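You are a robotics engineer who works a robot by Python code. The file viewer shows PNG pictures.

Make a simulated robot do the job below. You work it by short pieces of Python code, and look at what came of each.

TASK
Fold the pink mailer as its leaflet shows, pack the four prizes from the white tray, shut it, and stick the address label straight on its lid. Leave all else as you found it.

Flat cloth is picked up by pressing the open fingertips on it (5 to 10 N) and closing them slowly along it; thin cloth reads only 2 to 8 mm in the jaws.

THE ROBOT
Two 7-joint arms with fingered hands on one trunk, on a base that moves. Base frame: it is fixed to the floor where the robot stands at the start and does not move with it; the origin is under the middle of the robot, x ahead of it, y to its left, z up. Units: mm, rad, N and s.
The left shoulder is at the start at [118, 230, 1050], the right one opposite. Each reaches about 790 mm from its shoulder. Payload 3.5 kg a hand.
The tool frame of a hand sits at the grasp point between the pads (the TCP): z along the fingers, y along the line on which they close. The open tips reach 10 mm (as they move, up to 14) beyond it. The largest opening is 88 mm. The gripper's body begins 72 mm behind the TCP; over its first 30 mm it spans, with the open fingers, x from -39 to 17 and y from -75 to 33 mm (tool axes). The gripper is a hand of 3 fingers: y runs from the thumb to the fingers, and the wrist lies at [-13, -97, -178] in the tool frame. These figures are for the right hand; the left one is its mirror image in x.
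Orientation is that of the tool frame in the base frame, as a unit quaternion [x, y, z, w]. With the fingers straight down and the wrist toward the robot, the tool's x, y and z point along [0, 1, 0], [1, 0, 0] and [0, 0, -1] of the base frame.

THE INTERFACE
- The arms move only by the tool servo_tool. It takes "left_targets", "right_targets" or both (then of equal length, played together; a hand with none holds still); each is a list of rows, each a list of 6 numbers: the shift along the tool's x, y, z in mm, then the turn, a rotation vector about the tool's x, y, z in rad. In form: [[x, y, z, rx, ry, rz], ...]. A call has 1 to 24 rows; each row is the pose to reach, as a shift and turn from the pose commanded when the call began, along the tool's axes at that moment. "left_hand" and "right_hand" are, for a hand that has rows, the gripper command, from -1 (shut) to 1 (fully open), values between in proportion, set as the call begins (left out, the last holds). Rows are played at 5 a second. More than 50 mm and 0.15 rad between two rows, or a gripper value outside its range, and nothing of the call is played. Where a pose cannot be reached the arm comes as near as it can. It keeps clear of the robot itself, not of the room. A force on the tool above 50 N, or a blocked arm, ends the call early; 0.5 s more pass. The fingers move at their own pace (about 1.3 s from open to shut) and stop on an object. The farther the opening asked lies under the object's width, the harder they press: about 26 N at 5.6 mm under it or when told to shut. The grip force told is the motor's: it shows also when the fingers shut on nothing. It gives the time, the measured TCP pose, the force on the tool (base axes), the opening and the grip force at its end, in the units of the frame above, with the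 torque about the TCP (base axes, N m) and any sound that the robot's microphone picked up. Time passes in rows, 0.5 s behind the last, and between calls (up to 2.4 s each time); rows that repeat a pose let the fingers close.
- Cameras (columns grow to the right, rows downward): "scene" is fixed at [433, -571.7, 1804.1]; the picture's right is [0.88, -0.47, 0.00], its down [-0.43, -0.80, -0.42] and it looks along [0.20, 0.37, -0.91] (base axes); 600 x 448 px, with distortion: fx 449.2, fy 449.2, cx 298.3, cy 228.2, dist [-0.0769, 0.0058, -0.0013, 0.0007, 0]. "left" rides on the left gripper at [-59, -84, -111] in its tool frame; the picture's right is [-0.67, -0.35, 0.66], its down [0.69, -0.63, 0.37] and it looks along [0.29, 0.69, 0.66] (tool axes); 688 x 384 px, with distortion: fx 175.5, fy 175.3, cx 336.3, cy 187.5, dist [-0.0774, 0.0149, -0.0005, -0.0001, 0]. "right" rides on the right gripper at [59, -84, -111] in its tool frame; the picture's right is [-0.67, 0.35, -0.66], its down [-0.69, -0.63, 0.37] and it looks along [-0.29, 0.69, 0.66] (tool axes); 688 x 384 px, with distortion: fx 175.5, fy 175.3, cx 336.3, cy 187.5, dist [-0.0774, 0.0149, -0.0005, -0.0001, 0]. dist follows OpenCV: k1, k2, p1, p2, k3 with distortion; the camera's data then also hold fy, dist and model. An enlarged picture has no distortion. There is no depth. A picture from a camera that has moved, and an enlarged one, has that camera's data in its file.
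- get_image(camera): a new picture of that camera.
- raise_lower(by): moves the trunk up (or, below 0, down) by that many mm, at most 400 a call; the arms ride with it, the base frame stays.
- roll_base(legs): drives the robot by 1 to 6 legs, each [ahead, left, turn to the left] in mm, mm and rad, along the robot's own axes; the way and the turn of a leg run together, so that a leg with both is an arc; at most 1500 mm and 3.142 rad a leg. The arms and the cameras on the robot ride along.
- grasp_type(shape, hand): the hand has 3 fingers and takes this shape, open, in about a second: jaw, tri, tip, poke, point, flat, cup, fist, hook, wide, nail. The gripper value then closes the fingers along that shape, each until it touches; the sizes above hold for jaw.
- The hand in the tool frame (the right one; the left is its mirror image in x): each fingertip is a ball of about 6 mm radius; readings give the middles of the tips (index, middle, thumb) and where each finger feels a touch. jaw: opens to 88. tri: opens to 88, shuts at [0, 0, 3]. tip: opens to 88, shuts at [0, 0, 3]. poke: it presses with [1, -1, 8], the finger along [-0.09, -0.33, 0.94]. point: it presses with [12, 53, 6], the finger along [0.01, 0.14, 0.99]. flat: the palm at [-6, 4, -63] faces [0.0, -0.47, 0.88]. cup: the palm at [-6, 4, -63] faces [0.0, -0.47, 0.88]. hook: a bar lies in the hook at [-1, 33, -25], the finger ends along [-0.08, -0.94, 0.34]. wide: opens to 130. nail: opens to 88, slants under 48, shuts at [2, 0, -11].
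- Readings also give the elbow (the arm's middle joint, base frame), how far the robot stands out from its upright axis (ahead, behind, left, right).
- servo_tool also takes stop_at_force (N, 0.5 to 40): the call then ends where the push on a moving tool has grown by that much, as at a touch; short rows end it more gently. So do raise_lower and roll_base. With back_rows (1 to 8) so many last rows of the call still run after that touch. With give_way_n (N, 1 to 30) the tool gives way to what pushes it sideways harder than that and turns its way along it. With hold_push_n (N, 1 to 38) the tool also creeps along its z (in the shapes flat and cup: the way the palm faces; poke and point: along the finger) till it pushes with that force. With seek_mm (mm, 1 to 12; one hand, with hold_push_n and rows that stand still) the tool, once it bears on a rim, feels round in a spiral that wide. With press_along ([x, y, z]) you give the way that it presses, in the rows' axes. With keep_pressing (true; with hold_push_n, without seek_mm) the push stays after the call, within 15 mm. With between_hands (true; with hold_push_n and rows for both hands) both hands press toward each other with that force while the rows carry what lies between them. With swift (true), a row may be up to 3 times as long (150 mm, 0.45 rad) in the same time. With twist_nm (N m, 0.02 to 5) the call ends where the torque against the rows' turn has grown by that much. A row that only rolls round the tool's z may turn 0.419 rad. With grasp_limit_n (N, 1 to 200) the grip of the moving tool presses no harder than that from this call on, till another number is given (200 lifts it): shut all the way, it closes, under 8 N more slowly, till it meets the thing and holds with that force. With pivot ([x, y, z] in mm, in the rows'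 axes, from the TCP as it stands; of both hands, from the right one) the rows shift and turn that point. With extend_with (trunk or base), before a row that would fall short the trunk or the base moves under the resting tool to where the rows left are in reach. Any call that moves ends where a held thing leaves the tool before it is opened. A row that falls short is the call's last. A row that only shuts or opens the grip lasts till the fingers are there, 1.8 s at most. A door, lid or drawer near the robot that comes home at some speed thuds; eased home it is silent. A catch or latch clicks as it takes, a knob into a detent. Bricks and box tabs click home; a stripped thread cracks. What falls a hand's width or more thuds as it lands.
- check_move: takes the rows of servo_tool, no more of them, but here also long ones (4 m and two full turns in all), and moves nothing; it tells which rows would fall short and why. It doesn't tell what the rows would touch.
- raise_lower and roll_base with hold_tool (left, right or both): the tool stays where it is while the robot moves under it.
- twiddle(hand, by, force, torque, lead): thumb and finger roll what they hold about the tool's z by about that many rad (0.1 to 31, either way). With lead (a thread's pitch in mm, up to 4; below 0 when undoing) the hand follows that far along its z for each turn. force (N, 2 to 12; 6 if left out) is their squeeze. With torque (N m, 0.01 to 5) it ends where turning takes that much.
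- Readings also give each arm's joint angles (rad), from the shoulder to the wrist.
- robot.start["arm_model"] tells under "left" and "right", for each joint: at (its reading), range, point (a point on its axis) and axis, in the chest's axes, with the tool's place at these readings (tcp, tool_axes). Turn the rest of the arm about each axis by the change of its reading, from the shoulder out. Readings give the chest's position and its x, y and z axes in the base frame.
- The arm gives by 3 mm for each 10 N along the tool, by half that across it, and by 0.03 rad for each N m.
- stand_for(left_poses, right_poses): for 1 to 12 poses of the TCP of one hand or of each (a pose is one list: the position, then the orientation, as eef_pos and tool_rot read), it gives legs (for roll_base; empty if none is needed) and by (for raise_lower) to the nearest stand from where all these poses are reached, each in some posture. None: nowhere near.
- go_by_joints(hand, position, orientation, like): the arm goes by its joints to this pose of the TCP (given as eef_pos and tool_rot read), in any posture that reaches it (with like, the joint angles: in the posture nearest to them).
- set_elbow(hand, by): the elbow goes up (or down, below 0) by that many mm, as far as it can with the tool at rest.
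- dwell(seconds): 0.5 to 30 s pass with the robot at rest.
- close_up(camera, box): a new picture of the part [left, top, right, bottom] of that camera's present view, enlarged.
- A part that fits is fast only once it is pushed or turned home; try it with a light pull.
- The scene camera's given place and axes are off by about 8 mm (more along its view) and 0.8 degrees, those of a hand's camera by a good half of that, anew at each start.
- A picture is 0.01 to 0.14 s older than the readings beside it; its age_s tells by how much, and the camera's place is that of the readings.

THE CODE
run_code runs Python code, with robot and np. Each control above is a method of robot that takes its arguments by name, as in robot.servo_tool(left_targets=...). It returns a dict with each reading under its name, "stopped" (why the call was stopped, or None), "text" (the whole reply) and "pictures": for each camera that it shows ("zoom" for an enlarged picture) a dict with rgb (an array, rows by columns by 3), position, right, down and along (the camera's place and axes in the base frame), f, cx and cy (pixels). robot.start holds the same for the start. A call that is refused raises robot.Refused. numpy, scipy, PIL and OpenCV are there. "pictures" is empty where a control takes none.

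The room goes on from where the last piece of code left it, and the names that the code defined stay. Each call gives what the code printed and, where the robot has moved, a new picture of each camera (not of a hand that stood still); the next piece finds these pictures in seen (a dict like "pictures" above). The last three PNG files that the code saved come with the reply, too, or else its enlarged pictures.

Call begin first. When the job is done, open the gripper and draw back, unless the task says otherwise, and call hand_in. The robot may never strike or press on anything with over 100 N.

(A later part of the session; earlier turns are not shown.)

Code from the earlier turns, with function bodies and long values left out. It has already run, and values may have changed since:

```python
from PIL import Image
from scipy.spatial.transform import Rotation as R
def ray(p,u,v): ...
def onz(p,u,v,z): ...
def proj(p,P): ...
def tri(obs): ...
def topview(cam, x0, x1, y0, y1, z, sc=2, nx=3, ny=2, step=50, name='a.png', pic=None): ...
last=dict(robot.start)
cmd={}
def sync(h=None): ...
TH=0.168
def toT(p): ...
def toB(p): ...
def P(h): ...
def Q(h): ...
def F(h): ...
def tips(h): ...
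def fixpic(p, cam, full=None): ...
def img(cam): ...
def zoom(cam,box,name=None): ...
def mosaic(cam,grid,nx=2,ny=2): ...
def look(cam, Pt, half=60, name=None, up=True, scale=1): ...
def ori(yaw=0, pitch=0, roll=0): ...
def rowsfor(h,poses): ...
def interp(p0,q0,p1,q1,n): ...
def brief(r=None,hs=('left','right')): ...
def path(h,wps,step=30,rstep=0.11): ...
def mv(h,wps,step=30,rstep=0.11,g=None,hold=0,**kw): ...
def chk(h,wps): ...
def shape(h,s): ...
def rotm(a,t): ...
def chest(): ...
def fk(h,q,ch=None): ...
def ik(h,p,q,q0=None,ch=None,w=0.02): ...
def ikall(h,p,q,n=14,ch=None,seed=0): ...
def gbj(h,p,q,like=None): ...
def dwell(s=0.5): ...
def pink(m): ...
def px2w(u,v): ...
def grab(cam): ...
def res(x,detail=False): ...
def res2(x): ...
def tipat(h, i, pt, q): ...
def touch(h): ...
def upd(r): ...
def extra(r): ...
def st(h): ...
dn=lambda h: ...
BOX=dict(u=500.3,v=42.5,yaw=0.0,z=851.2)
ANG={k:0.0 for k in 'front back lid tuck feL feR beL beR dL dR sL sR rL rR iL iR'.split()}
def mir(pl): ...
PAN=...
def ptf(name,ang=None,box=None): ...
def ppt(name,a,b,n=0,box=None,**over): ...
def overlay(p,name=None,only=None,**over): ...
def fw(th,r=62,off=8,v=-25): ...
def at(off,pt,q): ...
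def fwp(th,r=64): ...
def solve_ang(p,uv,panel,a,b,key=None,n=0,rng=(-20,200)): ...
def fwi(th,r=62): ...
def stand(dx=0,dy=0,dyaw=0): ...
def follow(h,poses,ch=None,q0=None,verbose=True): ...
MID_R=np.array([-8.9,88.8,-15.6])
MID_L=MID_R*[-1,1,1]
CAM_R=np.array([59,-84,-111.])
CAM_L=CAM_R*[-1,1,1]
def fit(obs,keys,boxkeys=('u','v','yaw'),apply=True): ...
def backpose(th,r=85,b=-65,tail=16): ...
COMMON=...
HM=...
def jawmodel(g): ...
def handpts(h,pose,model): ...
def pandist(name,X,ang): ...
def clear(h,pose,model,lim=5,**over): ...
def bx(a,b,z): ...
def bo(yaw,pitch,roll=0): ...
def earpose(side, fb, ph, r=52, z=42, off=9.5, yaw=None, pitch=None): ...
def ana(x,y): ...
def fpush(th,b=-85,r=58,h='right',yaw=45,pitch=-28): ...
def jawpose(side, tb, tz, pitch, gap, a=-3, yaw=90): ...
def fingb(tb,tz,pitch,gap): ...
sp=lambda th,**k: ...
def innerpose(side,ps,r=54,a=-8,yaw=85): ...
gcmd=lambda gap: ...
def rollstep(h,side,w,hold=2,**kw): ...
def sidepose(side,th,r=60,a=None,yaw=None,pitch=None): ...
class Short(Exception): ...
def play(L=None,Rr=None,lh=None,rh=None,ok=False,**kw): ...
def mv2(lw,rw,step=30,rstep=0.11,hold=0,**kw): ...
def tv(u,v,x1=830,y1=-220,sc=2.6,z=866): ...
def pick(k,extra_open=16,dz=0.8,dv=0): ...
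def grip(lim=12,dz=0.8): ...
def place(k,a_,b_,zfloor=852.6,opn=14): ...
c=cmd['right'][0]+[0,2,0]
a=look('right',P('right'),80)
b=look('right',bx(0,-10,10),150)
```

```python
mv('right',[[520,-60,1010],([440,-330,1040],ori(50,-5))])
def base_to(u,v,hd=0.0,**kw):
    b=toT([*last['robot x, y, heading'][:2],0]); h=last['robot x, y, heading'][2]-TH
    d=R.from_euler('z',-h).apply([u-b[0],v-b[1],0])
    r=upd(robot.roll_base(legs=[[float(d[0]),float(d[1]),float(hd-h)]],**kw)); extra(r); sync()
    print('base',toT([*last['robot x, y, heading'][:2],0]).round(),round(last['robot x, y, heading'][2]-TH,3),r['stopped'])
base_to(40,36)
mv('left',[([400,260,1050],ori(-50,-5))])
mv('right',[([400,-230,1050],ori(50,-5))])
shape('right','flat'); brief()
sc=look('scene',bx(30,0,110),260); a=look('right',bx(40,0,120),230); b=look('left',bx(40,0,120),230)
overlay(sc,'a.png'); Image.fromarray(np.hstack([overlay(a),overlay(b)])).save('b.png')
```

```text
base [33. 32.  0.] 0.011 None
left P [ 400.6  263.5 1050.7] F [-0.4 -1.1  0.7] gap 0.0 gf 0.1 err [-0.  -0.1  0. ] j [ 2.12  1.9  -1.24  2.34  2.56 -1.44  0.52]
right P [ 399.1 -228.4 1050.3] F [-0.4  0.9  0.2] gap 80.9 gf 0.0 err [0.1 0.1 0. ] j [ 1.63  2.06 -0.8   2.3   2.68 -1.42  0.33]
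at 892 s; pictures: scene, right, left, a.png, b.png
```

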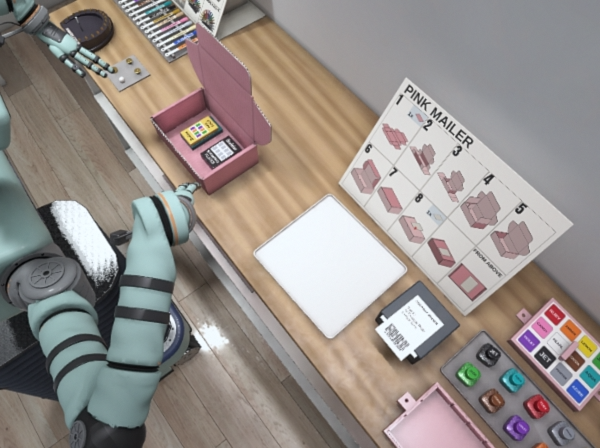

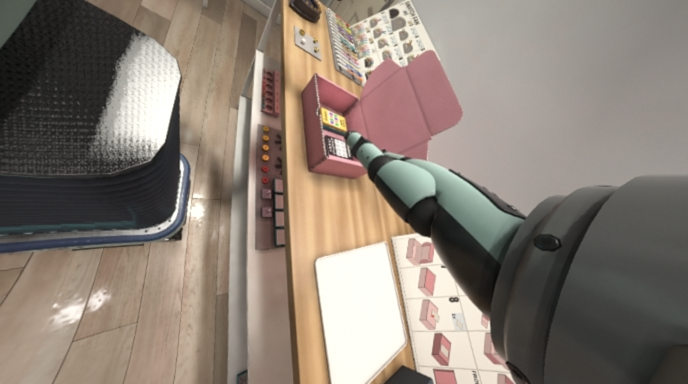

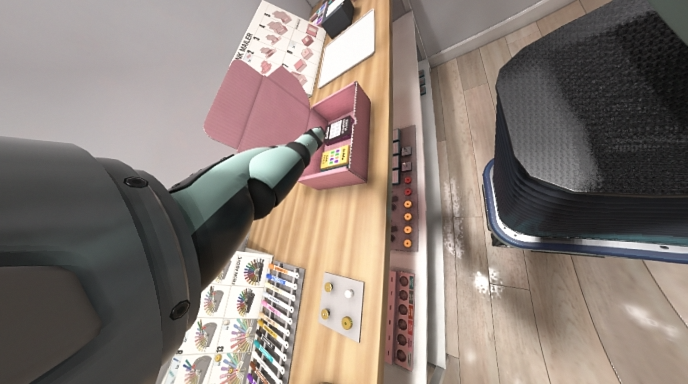

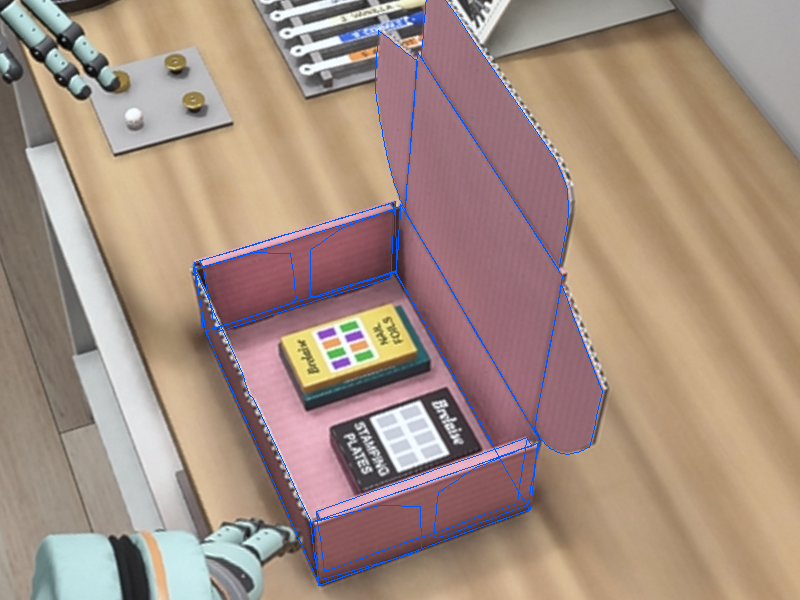

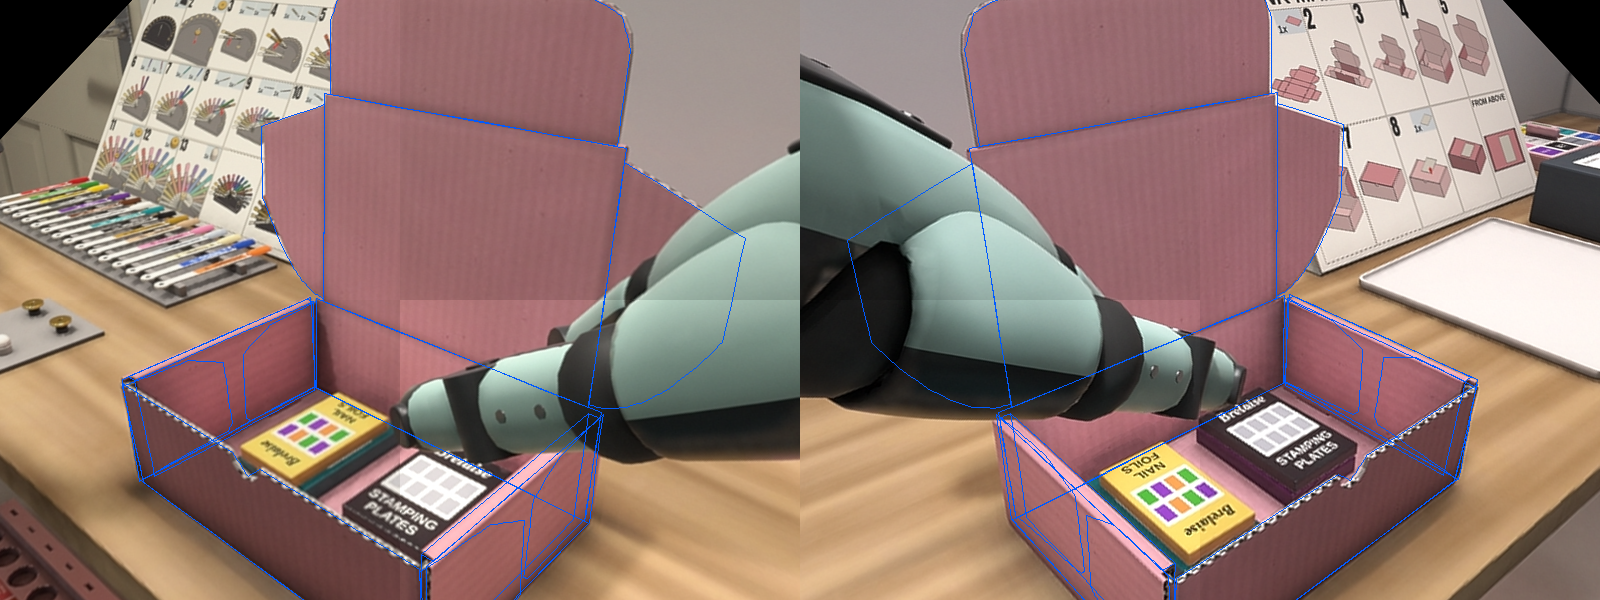

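```python
r=upd(robot.raise_lower(by=60)); sync()
shape('right','jaw')
JM=np.array([-2,49.5,2.7])
back_pose=lambda n: at(MID_L,ppt('lid',147.5+112,10,n),bo(-45,26))
def tuckpose(ps,r=48,off=9.5,pitch=0):
    return at(JM,ppt('tuck',292+r,5,-off,tuck=ps),bo(0,pitch))
print(back_pose(6.5)[0],clear('left',back_pose(6.5),HM['flat'],lim=10,tuck=100))
for ps in (-12,0,40,70,100): print(ps,tuckpose(ps)[0].round(),clear('right',tuckpose(ps),jawmodel(88),tuck=max(ps,0)))
follow('left',[back_pose(60),back_pose(6.5)],q0=[1.2,1.2,-1.0,2.0,2.0,-1.0,-0.3])
follow('right',[(tuckpose(-15)[0]+[0,0,45],bo(0,0))]+[tuckpose(p_) for p_ in (-15,40,100)],q0=[1.9,1.0,-1.3,1.7,1.7,-1.4,1.6]); brief()
```

```text
[593.36  91.83 984.44] ['mid-lid:0', 'mid-tuck:7', 'idx-tuck:10', 'palm-tuck:-2']
-12 [ 633.   44. 1116.] ['mid2-tuck:4', 'idx2-tuck:4']
0 [ 624.   44. 1119.] ['mid2-tuck:-4', 'idx2-tuck:-4']
40 [ 590.   43. 1116.] ['mid2-tuck:0', 'idx2-tuck:0']
70 [ 571.   43. 1100.] ['mid2-tuck:0', 'idx2-tuck:0']
100 [ 562.   43. 1076.] ['mid2-tuck:-0', 'idx2-tuck:-0']
  e 0.000 [ 0.97  0.89 -0.61  2.17  1.13 -1.16  0.86] elbow [ 320.  458. 1000.]
  e 0.000 [ 1.03  0.84 -0.63  1.96  1.18 -1.06  0.68] elbow [ 336.  442. 1003.]
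  e 0.000 [ 2.16  0.61 -1.36  1.19  1.97 -1.74  1.59] elbow [ 389. -206. 1271.]
  e 0.000 [ 2.09  0.63 -1.38  1.3   1.88 -1.67  1.65] elbow [ 397. -217. 1252.]
  e 0.000 [ 2.14  0.71 -1.41  1.52  1.93 -1.7   1.81] elbow [ 387. -237. 1269.]
  e 0.000 [ 2.1   0.74 -1.45  1.7   1.86 -1.68  1.96] elbow [ 389. -248. 1261.]
left P [ 401.1  261.3 1109.6] F [-1.3  0.1  0.4] gap 0.0 gf 0.1 err [-0.1  0.3 -0.4] j [ 1.48  1.77 -0.7   2.26  2.5  -1.47  0.55]
right P [ 399.8 -228.6 1109.5] F [-0.6 -0.6 -0.2] gap 83.4 gf 0.0 err [-0.4  0.5  0.8] j [ 1.2   1.94 -0.5   2.23  2.6  -1.41  0.33]
at 894 s; pictures: scene, right, left
```

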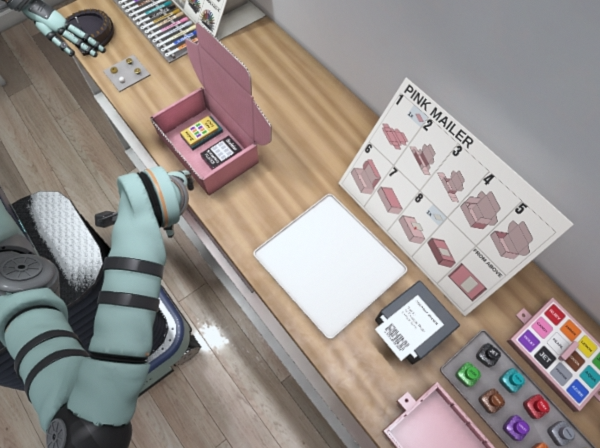

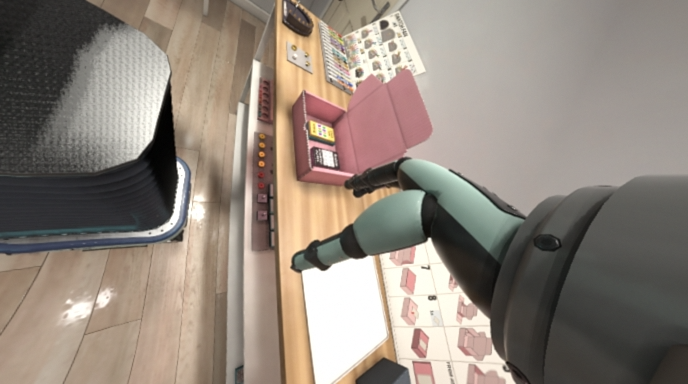

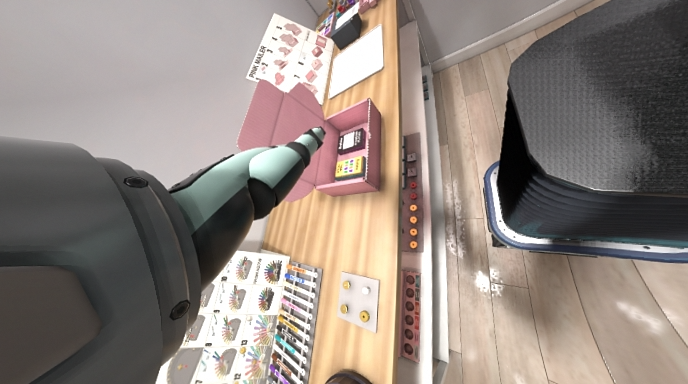

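```python
print(BOX, ANG)
print(MID_R, MID_L, JM, CAM_R, CAM_L)
brief()
```

```text
{'u': 573.8134432996746, 'v': 36.130330946225335, 'yaw': 1.113920897666373, 'z': 852.3} {'front': 87.86824255671324, 'back': 87.06566872803576, 'lid': -0.5329873492578385, 'tuck': 0.0, 'feL': 90.77855456442217, 'feR': 84.30531952916992, 'beL': 92.94824930164374, 'beR': 87.88242650207282, 'dL': 0.0, 'dR': 2.4394969765036643, 'sL': 90, 'sR': 90, 'rL': 90, 'rR': 90, 'iL': 90, 'iR': 90}
[ -8.9  88.8 -15.6] [  8.9  88.8 -15.6] [-2.  49.5  2.7] [  59.  -84. -111.] [ -59.  -84. -111.]
left P [ 401.1  261.3 1109.6] F [-1.3  0.1  0.4] gap 0.0 gf 0.1 err [-0.1  0.3 -0.4] j [ 1.48  1.77 -0.7   2.26  2.5  -1.47  0.55]
right P [ 399.8 -228.6 1109.5] F [-0.6 -0.6 -0.2] gap 83.4 gf 0.0 err [-0.4  0.5  0.8] j [ 1.2   1.94 -0.5   2.23  2.6  -1.41  0.33]
at 894 s; pictures: none, as the robot has not moved
```

```python
print(HM['flat']); print(COMMON)
p=look('scene',bx(30,0,100),half=260,scale=1.3); overlay(p,'a.png')
Image.fromarray(img('scene')['rgb']).resize((1200,896),Image.BICUBIC).save('b.png')
```

```text
{'mid': ([-10, 22, -60], [-8.9, 88.8, -15.6], 7.5, 6.3), 'idx': ([9, 20, -60], [9.7, 81, -19.4], 7.5, 6.3), 'th1': ([12, -25, -88], [28, 10, -62], 14, 11), 'th2': ([28, 10, -62], [34.3, 46.6, -39.3], 7.5, 6.5), 'palm': ([-4, 12, -70], [-10, -40, -103], 17, 22), 'wrist': ([-13, -58, -126], [-13, -97, -178], 38, 44), 'cam': ([59, -84, -111], [62, -88, -120], 22, 22), 'brk': ([15, -62, -130], [55, -88, -120], 8, 8)}
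{'palm': ([-4, 12, -70], [-10, -40, -103], 17, 22), 'wrist': ([-13, -58, -126], [-13, -97, -178], 38, 44), 'cam': ([59, -84, -111], [62, -88, -120], 22, 22), 'brk': ([15, -62, -130], [55, -88, -120], 8, 8)}
at 894 s; pictures: a.png, b.png
```

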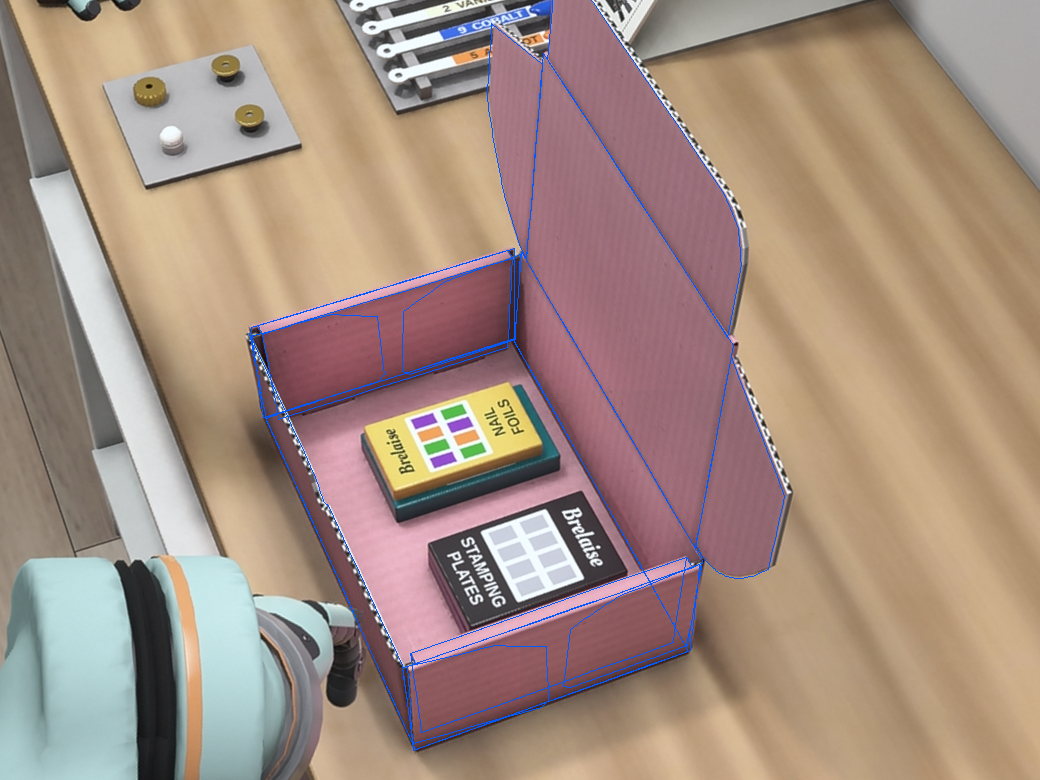

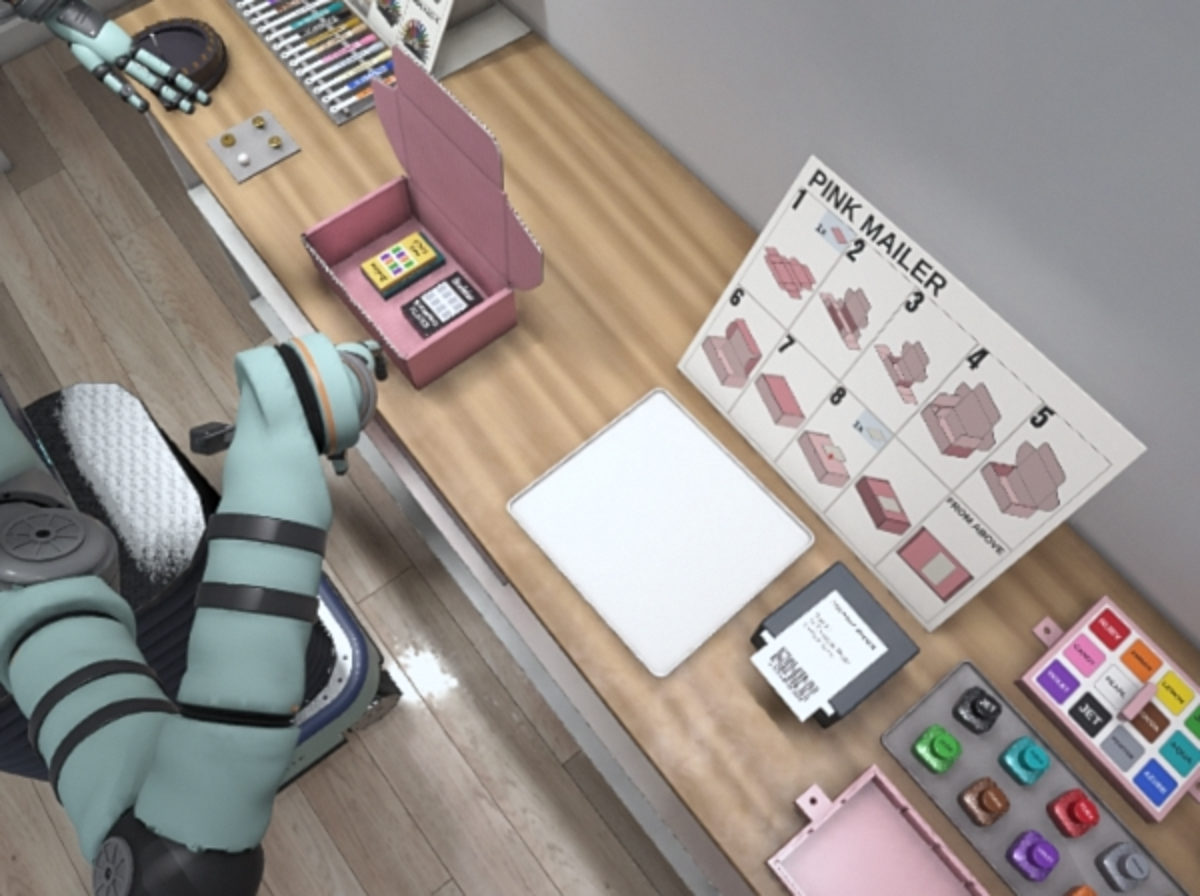

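```python
z=robot.close_up(camera='scene',box=[335,135,435,210])['pictures']['zoom']; Image.fromarray(z['rgb']).save('a.png')
z=robot.close_up(camera='scene',box=[385,190,510,315])['pictures']['zoom']; Image.fromarray(z['rgb']).save('b.png')
print({k:v[:3] for k,v in PAN.items()})
```

```text
{'base': (None, None, None), 'front': ('base', (-74.5, 0), (-1, 0)), 'back': ('base', (74.5, 0), (1, 0)), 'lid': ('back', (147.5, 0), (1, 0)), 'tuck': ('lid', (292, 0), (1, 0)), 'feL': ('front', (0, 113), (0, 1)), 'feR': ('front', (0, -113), (0, -1)), 'beL': ('back', (0, 113), (0, 1)), 'beR': ('back', (0, -113), (0, -1)), 'dL': ('lid', (0, 105.2), (0, 1)), 'dR': ('lid', (0, -105.2), (0, -1)), 'sL': ('base', (0, 115.5), (0, 1)), 'sR': ('base', (0, -115.5), (0, -1)), 'rL': ('sL', (0, 189.5), (0, 1)), 'rR': ('sR', (0, -189.5), (0, -1)), 'iL': ('rL', (0, 196), (0, 1)), 'iR': ('rR', (0, -196), (0, -1))}
at 894 s; pictures: a.png, b.png
```

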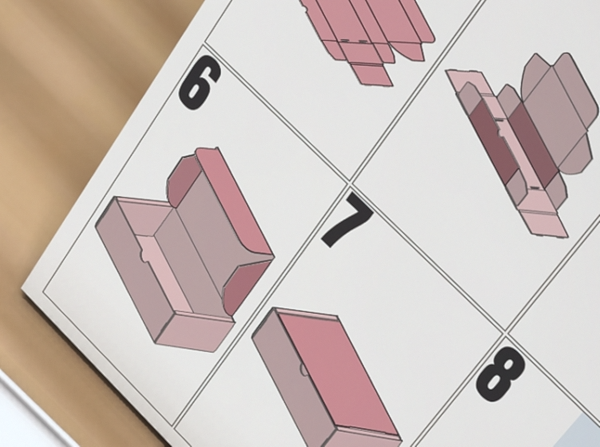

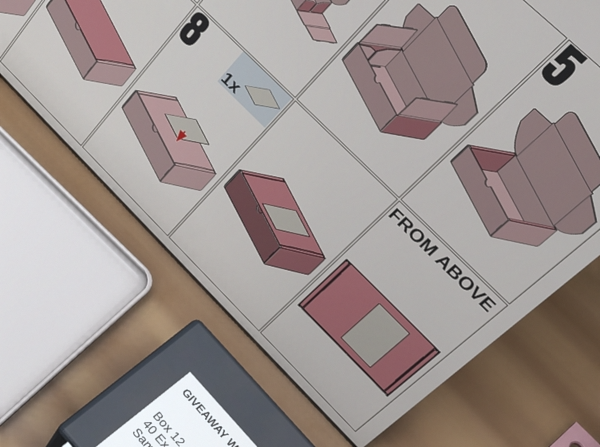

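```python
back_pose=lambda n,hh=107: at(MID_L,ppt('lid',147.5+hh,10,n),bo(-45,26))
def hh_clear(pl,ml,pr,mr):
    A=handpts('left',pl,ml); B=handpts('right',pr,mr); best=(1e9,)
    for k,(X,r1) in A.items():
        for k2,(Y,r2) in B.items():
            d=(np.linalg.norm(X[:,None]-Y[None],axis=2)-r1[:,None]-r2[None]).min()
            if d<best[0]: best=(round(d,1),k,k2)
    return best
for ps in (-15,0,30,60,80,95,100):
    print(ps,tuckpose(ps)[0].round(),hh_clear(back_pose(6.5),HM['flat'],tuckpose(ps),jawmodel(86)),clear('left',back_pose(6.5),HM['flat'],4,tuck=ps),clear('right',tuckpose(ps),jawmodel(86),2,tuck=max(ps,0)))
p0,q0=tuckpose(-15)
mv('right',[(np.array([430,-150,1200.]),bo(25,0))],g=1)
mv('right',[(p0+[0,0,50],q0)])
mv('left',[back_pose(110)[0:2]]); mv('left',[back_pose(40)])
brief()
p=look('scene',bx(30,0,130),half=260,scale=1.3); overlay(p,'a.png')
```

```text
-15 [ 635.   44. 1115.] (np.float64(64.8), 'th2', 'th2') ['mid-lid:0'] []
0 [ 624.   44. 1119.] (np.float64(69.8), 'th2', 'th2') ['mid-lid:0'] ['mid2-tuck:-5', 'idx2-tuck:-5']
30 [ 598.   44. 1119.] (np.float64(69.8), 'mid', 'idx2') ['mid-lid:0'] ['mid2-tuck:-0', 'idx2-tuck:-0']
60 [ 576.   43. 1107.] (np.float64(56.1), 'idx', 'idx2') ['mid-lid:0'] ['mid2-tuck:-0', 'idx2-tuck:-0']
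80 [ 567.   43. 1093.] (np.float64(41.5), 'idx', 'idx2') ['mid-lid:0'] ['mid2-tuck:-0', 'idx2-tuck:-0']
95 [ 563.   43. 1080.] (np.float64(29.6), 'idx', 'idx2') ['mid-lid:0'] ['mid2-tuck:-0', 'idx2-tuck:-0']
100 [ 562.   43. 1076.] (np.float64(25.5), 'idx', 'idx2') ['mid-lid:0', 'palm-tuck:2'] ['mid2-tuck:-0', 'idx2-tuck:-0']
left P [559.6  92.  981.4] F [-0.2  0.  -0.6] gap 0.0 gf 0.1 err [0. 0. 0.] j [ 1.17  1.06 -0.88  2.14  1.03 -0.92  0.98]
right P [ 635.5   43.3 1161.2] F [ 0.2 -0.1  0.5] gap 85.4 gf 0.1 err [2.1 0.6 0.5] j [ 2.03  0.57 -1.08  1.22  1.87 -1.97  1.68]
at 902 s; pictures: scene, right, left, a.png
```

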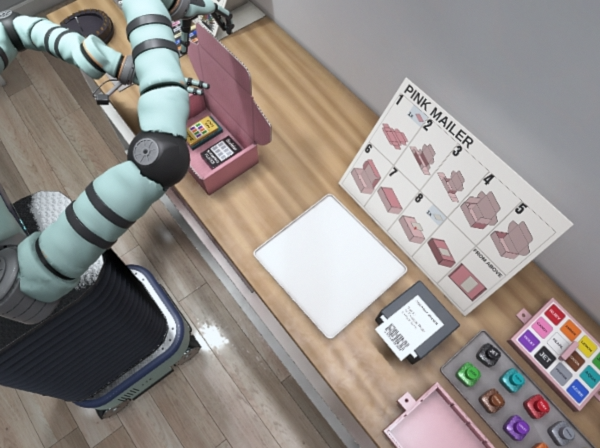

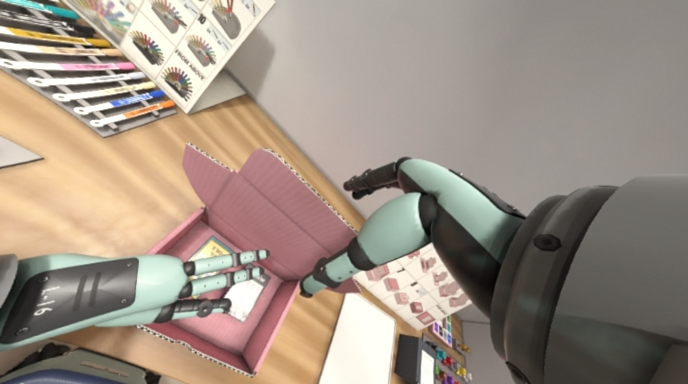

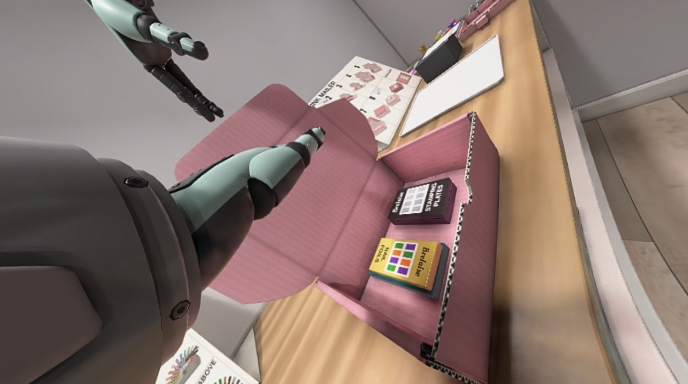

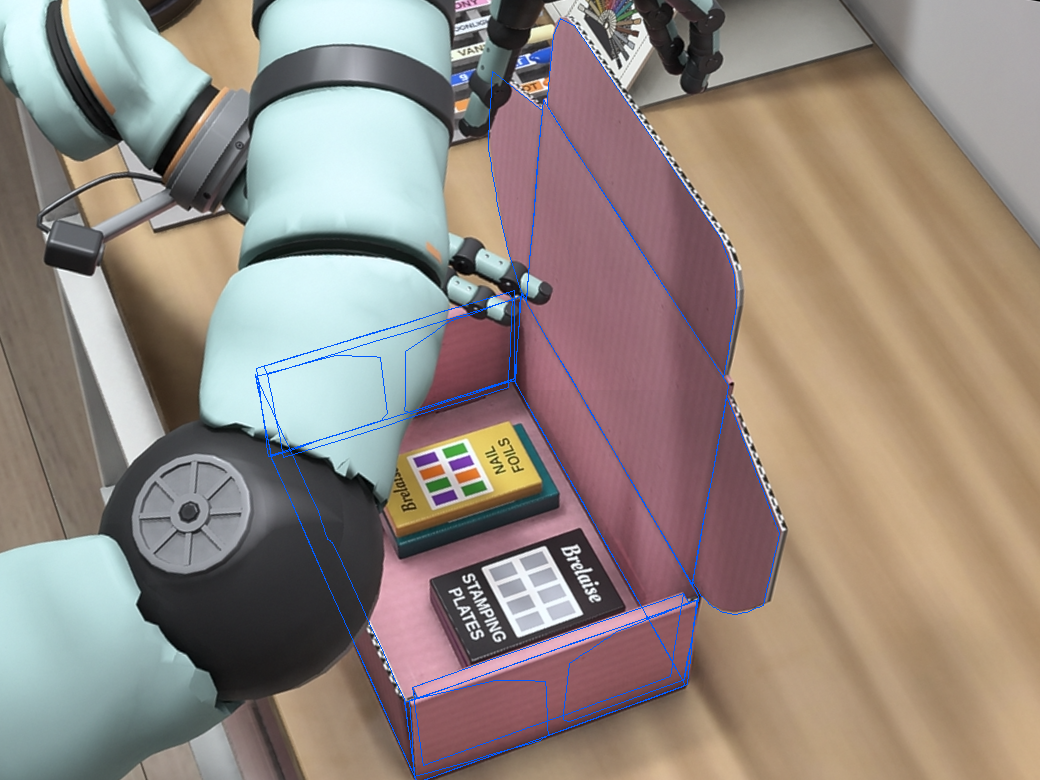

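```python
mv('left',[back_pose(6.5)],step=12)
mv('right',[tuckpose(-15)],step=15)
st('left');st('right')
for ps in (0,15,30,45):
    mv('right',[tuckpose(ps)],step=6,hold=1); print(ps,F('left').round(1),F('right').round(1),touch('left'),touch('right'))
p=look('scene',bx(30,0,130),half=260,scale=1.3); overlay(p,'a.png',tuck=45)
p=look('left',bx(60,0,150),half=220,scale=1.2); overlay(p,'b.png',tuck=45)
```

```text
L P [590.1  90.5 980.6] F [-0.7 -0.1  0.4] gap 0.0 touch None tips [[629.7, 39.2, 1034.4], [649.0, 46.7, 1034.4], [584.3, 48.9, 1037.8]]
R P [ 636.8   44.  1118.5] F [ 0.6 -0.3 -0.3] gap 85.4 touch None tips [[685.4, 49.4, 1116.2], [686.8, 36.6, 1115.2], [584.7, 43.2, 1117.5]]
0 [-1.2  0.4 -0.8] [-0.  -1.3  0.3] [None, [12.2, 96.0, -15.1], None] [[5.7, 36.6, -15.7], None, None]
15 [-2.1  0.3  1.1] [ 1.7 -0.2 -1. ] [None, [11.9, 94.8, -14.6], None] [[6.1, 36.3, -13.7], None, None]
30 [-2.6 -0.7  0.2] [2.5 1.4 1.1] [None, [12.6, 94.5, -15.0], None] [[6.3, 37.2, -11.3], None, None]
45 [-2.8 -1.2 -2.1] [2.7 0.9 1.5] [None, [11.6, 94.2, -15.3], None] [[6.7, 39.1, -9.7], [-8.8, 46.9, 5.1], None]
at 910 s; pictures: scene, right, left, a.png, b.png
```

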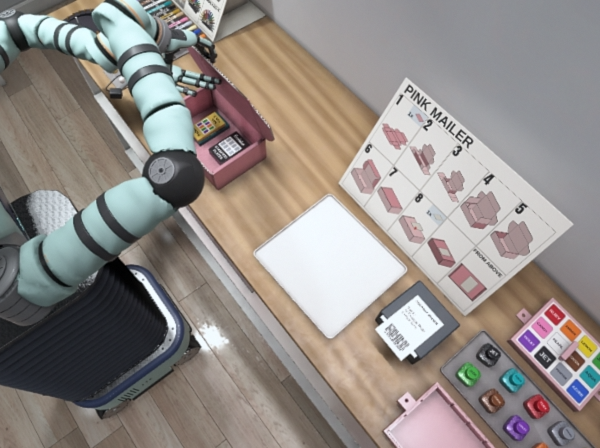

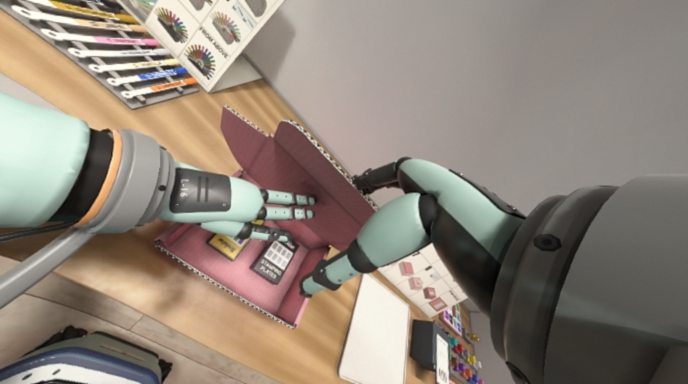

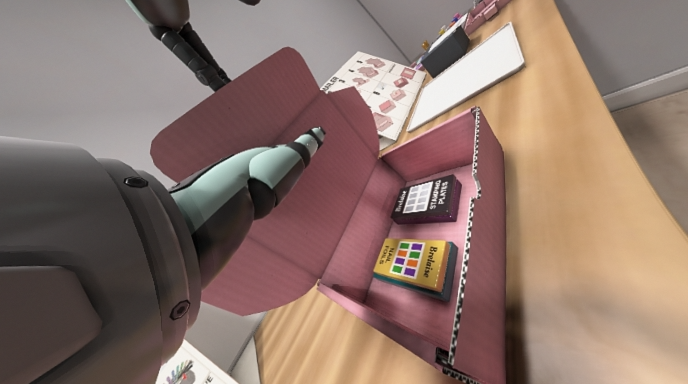

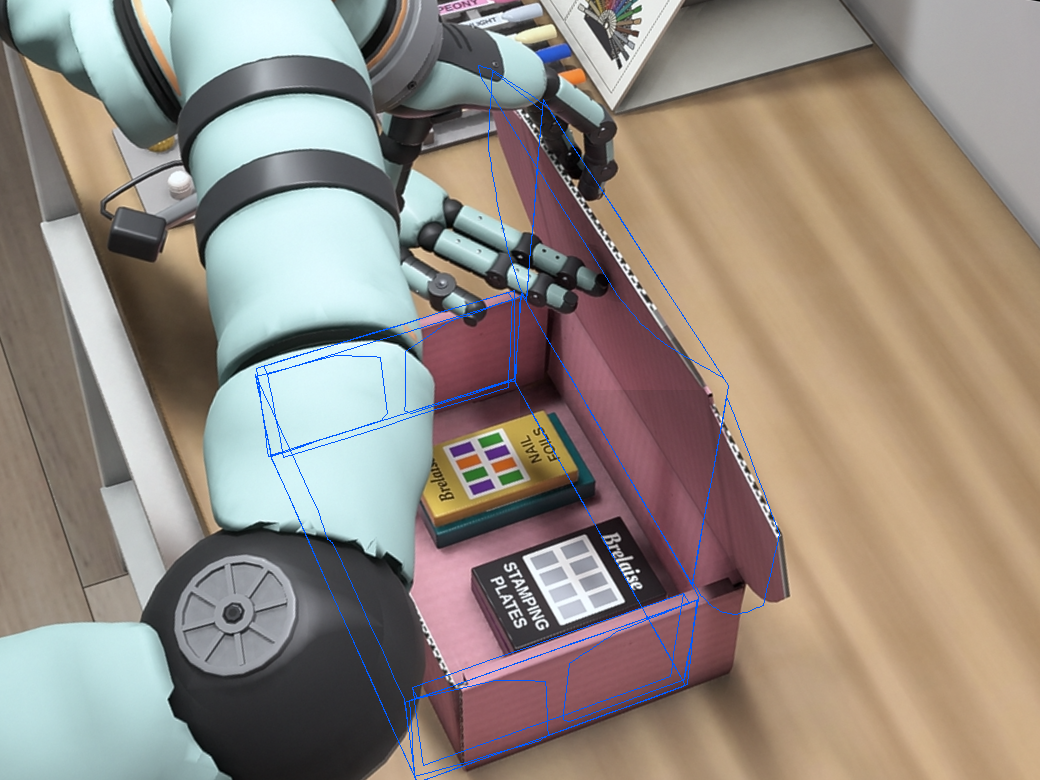

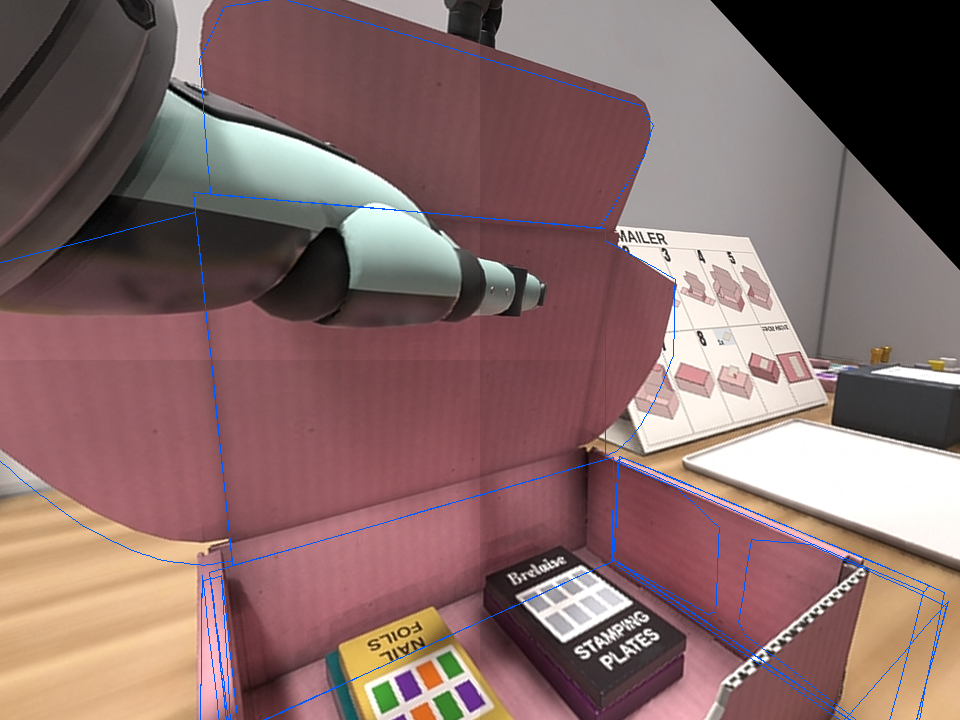

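```python
ps_=look('scene',bx(30,0,130),half=260,scale=1.3); pl_=look('left',bx(60,0,150),half=220,scale=1.2)
print(PAN['sR'][3],PAN['tuck'][3],PAN['dR'][3])
ANG['tuck']=30
fit([(ps_,(467,768),'base',-77.5,-118.5,-3),(ps_,(733,670),'base',77.5,-118.5,-3),(ps_,(463,686),'base',-75,-118.5,76),(ps_,(708,391),'lid',292,-105.2),
     (pl_,(592,449),'lid',147.5,-105.2),(pl_,(228,541),'lid',147.5,105.2),(pl_,(615,232),'lid',292,-105.2),(pl_,(212,198),'tuck',292,100)],['lid','back'])
overlay(ps_,'a.png'); overlay(pl_,'b.png')
```

```text
[(-75.5, -115.5), (-75.5, -189.5), (75.5, -189.5), (75.5, -115.5)] [(292, 100), (337, 100), (352, 93), (358.5, 78), (358.5, -78), (352, -93), (337, -100), (292, -100)] [(149.5, -105.2), (151, -115), (157, -127), (165, -137), (177, -148), (193, -159), (210.5, -169), (262, -169), (285, -105.2)]
{'u': 601.9, 'v': 37.9, 'yaw': 0.4, 'lid': -0.1, 'back': 96.3} res [3.1 3.9 2.2 1.  3.7 1.8 2.1 1.7]
at 910 s; pictures: a.png, b.png
```

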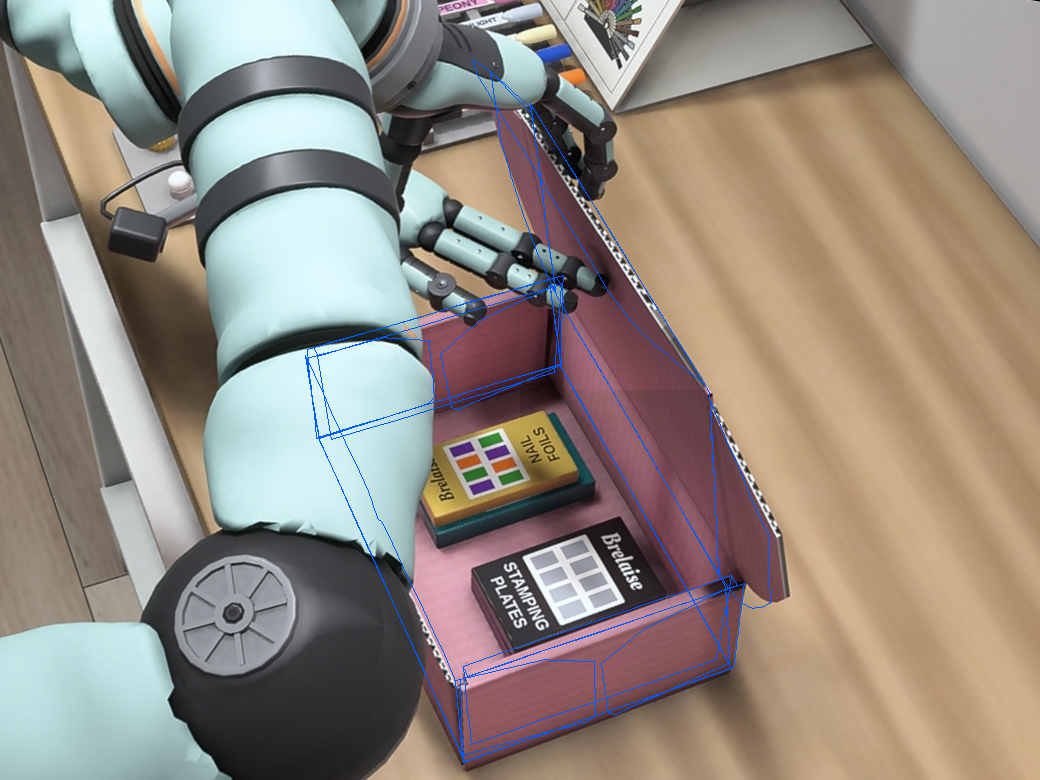

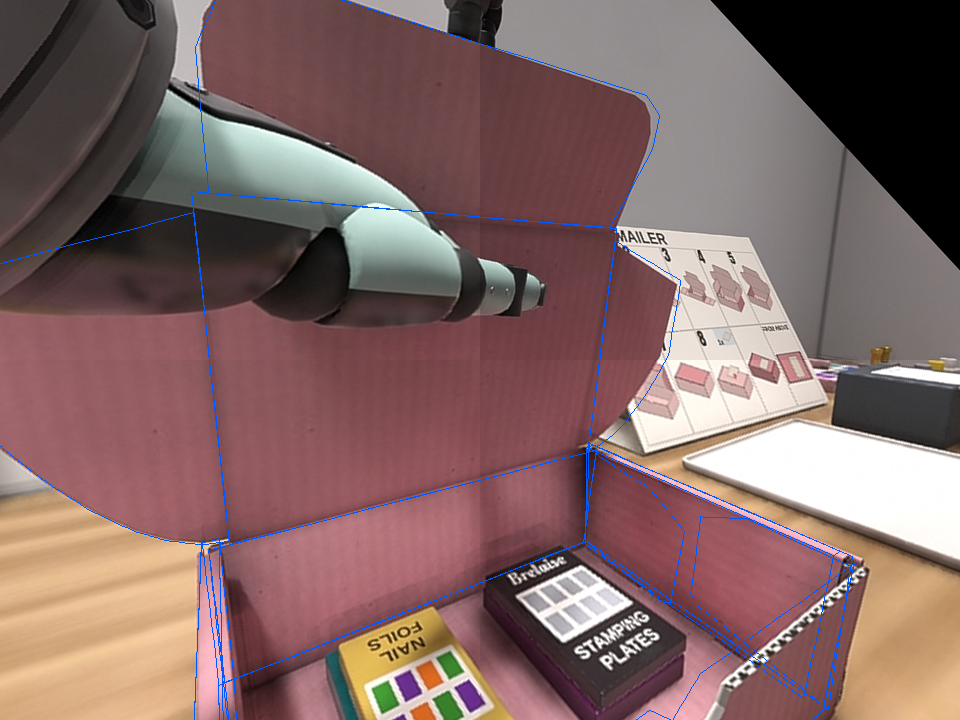

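```python
ANG['back']=91
fit([(ps_,(467,768),'base',-77.5,-118.5,-3),(ps_,(733,670),'base',77.5,-118.5,-3),(ps_,(463,686),'base',-75,-118.5,76),(ps_,(708,391),'lid',292,-105.2),
     (pl_,(592,449),'lid',147.5,-105.2),(pl_,(228,541),'lid',147.5,105.2),(pl_,(615,232),'lid',292,-105.2),(pl_,(212,198),'tuck',292,100)],['lid'])
print(ppt('lid',292,5),tips('right'), ppt('lid',147.5+107,10,6.5), tips('left'))
for ps in (30,40,50,60,70,80):
    print(ps,tuckpose(ps)[0].round(),hh_clear(cmd['left'],HM['flat'],tuckpose(ps),jawmodel(86)),clear('left',cmd['left'],HM['flat'],4,tuck=ps))
for ps in (40,55,70):
    mv('right',[tuckpose(ps)],step=6,hold=1); print(ps,F('left').round(1),F('right').round(1),touch('left'),touch('right'))
ANG['tuck']=70
ps_=look('scene',bx(30,0,130),half=260,scale=1.3); pl_=look('left',bx(60,0,150),half=220,scale=1.2)
overlay(ps_,'a.png'); overlay(pl_,'b.png')
```

```text
{'u': 599.5, 'v': 37.2, 'yaw': 0.9, 'lid': 7.2} res [4.7 3.3 1.1 1.2 6.3 0.6 2.  1.6]
[ 652.14   42.99 1068.32] [[ 636.87   48.04 1111.94]
 [ 637.08   33.84 1111.  ]
 [ 533.71   40.8  1113.14]] [ 650.95   47.97 1030.28] [[ 628.35   39.58 1031.99]
 [ 647.45   46.84 1029.89]
 [ 582.95   49.59 1035.19]]
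30 [ 580.   44. 1115.] (np.float64(62.9), 'mid', 'idx2') ['mid-lid:2']
40 [ 573.   44. 1110.] (np.float64(58.1), 'idx', 'idx2') ['mid-lid:2']
50 [ 567.   44. 1104.] (np.float64(51.7), 'idx', 'idx2') ['mid-lid:2']
60 [ 562.   44. 1098.] (np.float64(44.8), 'idx', 'idx2') ['mid-lid:2']
70 [ 558.   44. 1090.] (np.float64(37.5), 'idx', 'idx2') ['mid-lid:2']
80 [ 555.   44. 1082.] (np.float64(29.9), 'idx', 'idx2') ['mid-lid:2']
40 [-5.3 -0.7 -1.6] [ 4.2 -0.1  2.4] [None, [11.9, 94.9, -15.4], None] [[5.2, 46.6, 3.9], [-9.6, 48.5, 5.0], None]
55 [-4.1 -1.  -3.5] [4.  1.5 4.1] [None, [13.0, 95.0, -15.3], None] [[5.0, 46.9, 4.7], [-9.1, 47.7, 6.6], None]
70 [-2.8 -2.1 -3.5] [1.9 0.6 3.6] [None, [13.2, 95.2, -14.6], None] [[5.6, 46.6, 5.6], [-8.5, 47.0, 6.1], None]
at 914 s; pictures: scene, right, a.png, b.png
```

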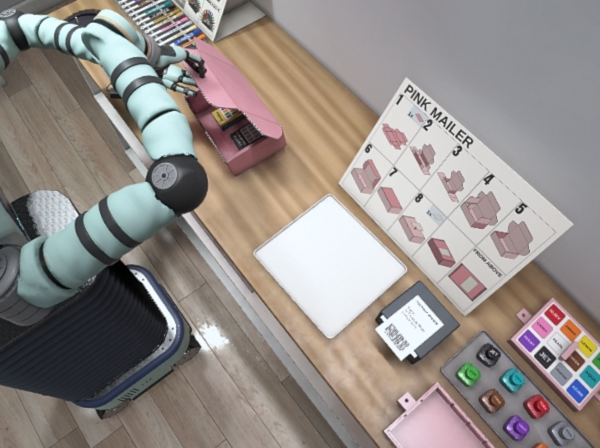

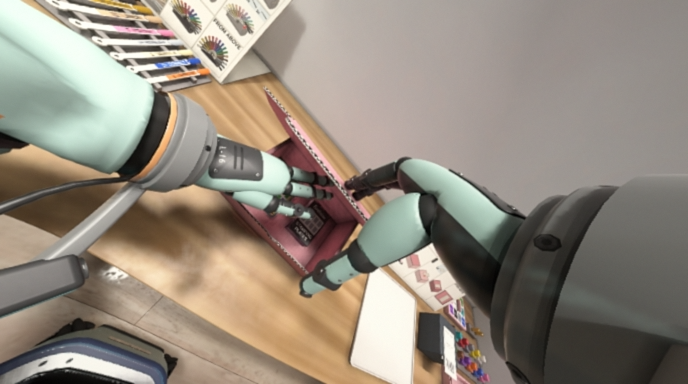

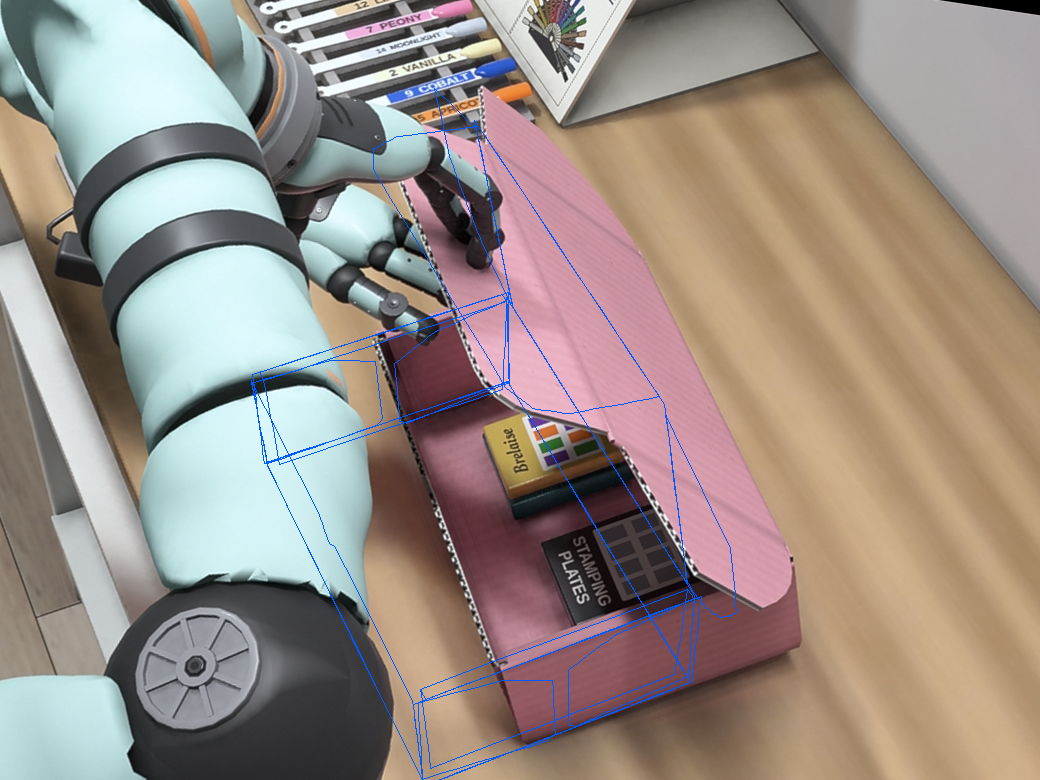

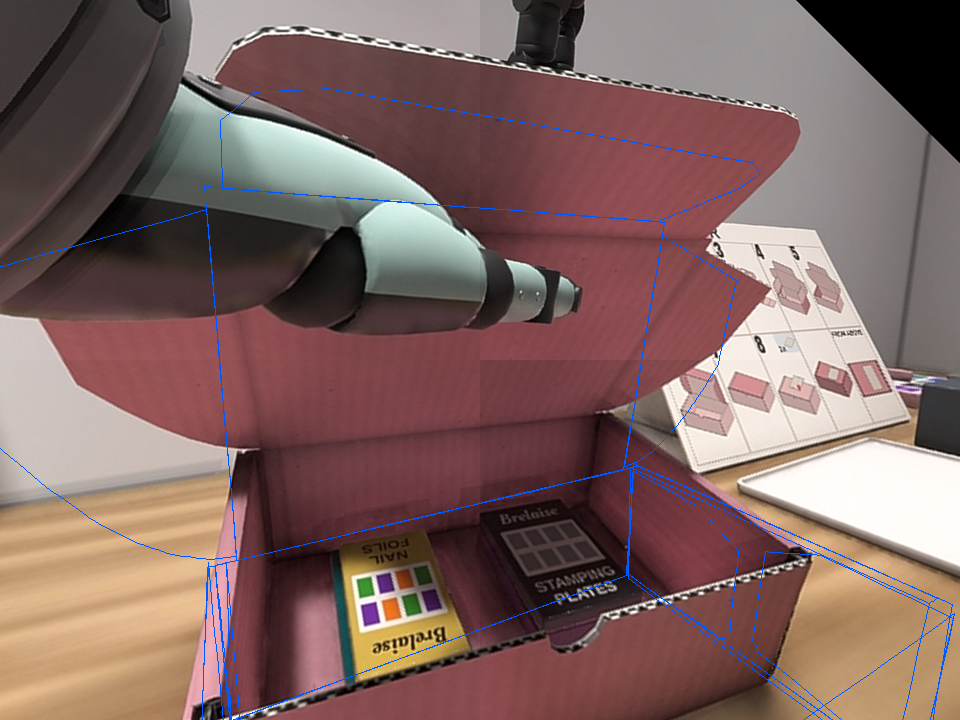

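```python
ANG['tuck']=25; ANG['lid']=40
fit([(ps_,(524,743),'base',-77.5,-118.5,-3),(ps_,(801,644),'base',77.5,-118.5,-3),(ps_,(500,668),'base',-75,-118.5,76),(ps_,(610,436),'lid',292,-105.2),(ps_,(376,338),'base',-77,116,75),
     (ps_,(484,88),'dL',262,169),(ps_,(697,573),'dR',262,-169),
     (pl_,(600,413),'lid',147.5,-105.2),(pl_,(259,449),'lid',147.5,105.2),(pl_,(712,238),'lid',292,-105.2),(pl_,(216,75),'tuck',337,100),(pl_,(799,135),'tuck',337,-100)],['lid','tuck','back','dL','dR'])
overlay(ps_,'a.png'); overlay(pl_,'b.png'); st('left'); st('right')
```

```text
{'u': 658.7, 'v': 34.9, 'yaw': -5.0, 'lid': 22.0, 'tuck': 5.9, 'back': 100.6, 'dL': -10.8, 'dR': -0.8} res [11.3 16.7  4.9  9.5  5.9  5.8  6.8 26.1 27.6 14.  11.9 23.2]
L P [590.5  91.4 977.3] F [-2.8 -2.1 -3.5] gap 0.0 touch [None, [13.2, 95.2, -14.6], None] tips [[629.9, 39.2, 1030.5], [649.1, 45.9, 1029.4], [584.6, 49.3, 1034.1]]
R P [ 556.7   42.1 1091.8] F [1.9 0.6 3.6] gap 87.0 touch [[5.6, 46.6, 5.6], [-8.5, 47.0, 6.1], None] tips [[607.1, 48.4, 1089.6], [606.0, 34.1, 1089.2], [504.6, 41.1, 1090.9]]
at 914 s; pictures: a.png, b.png
```

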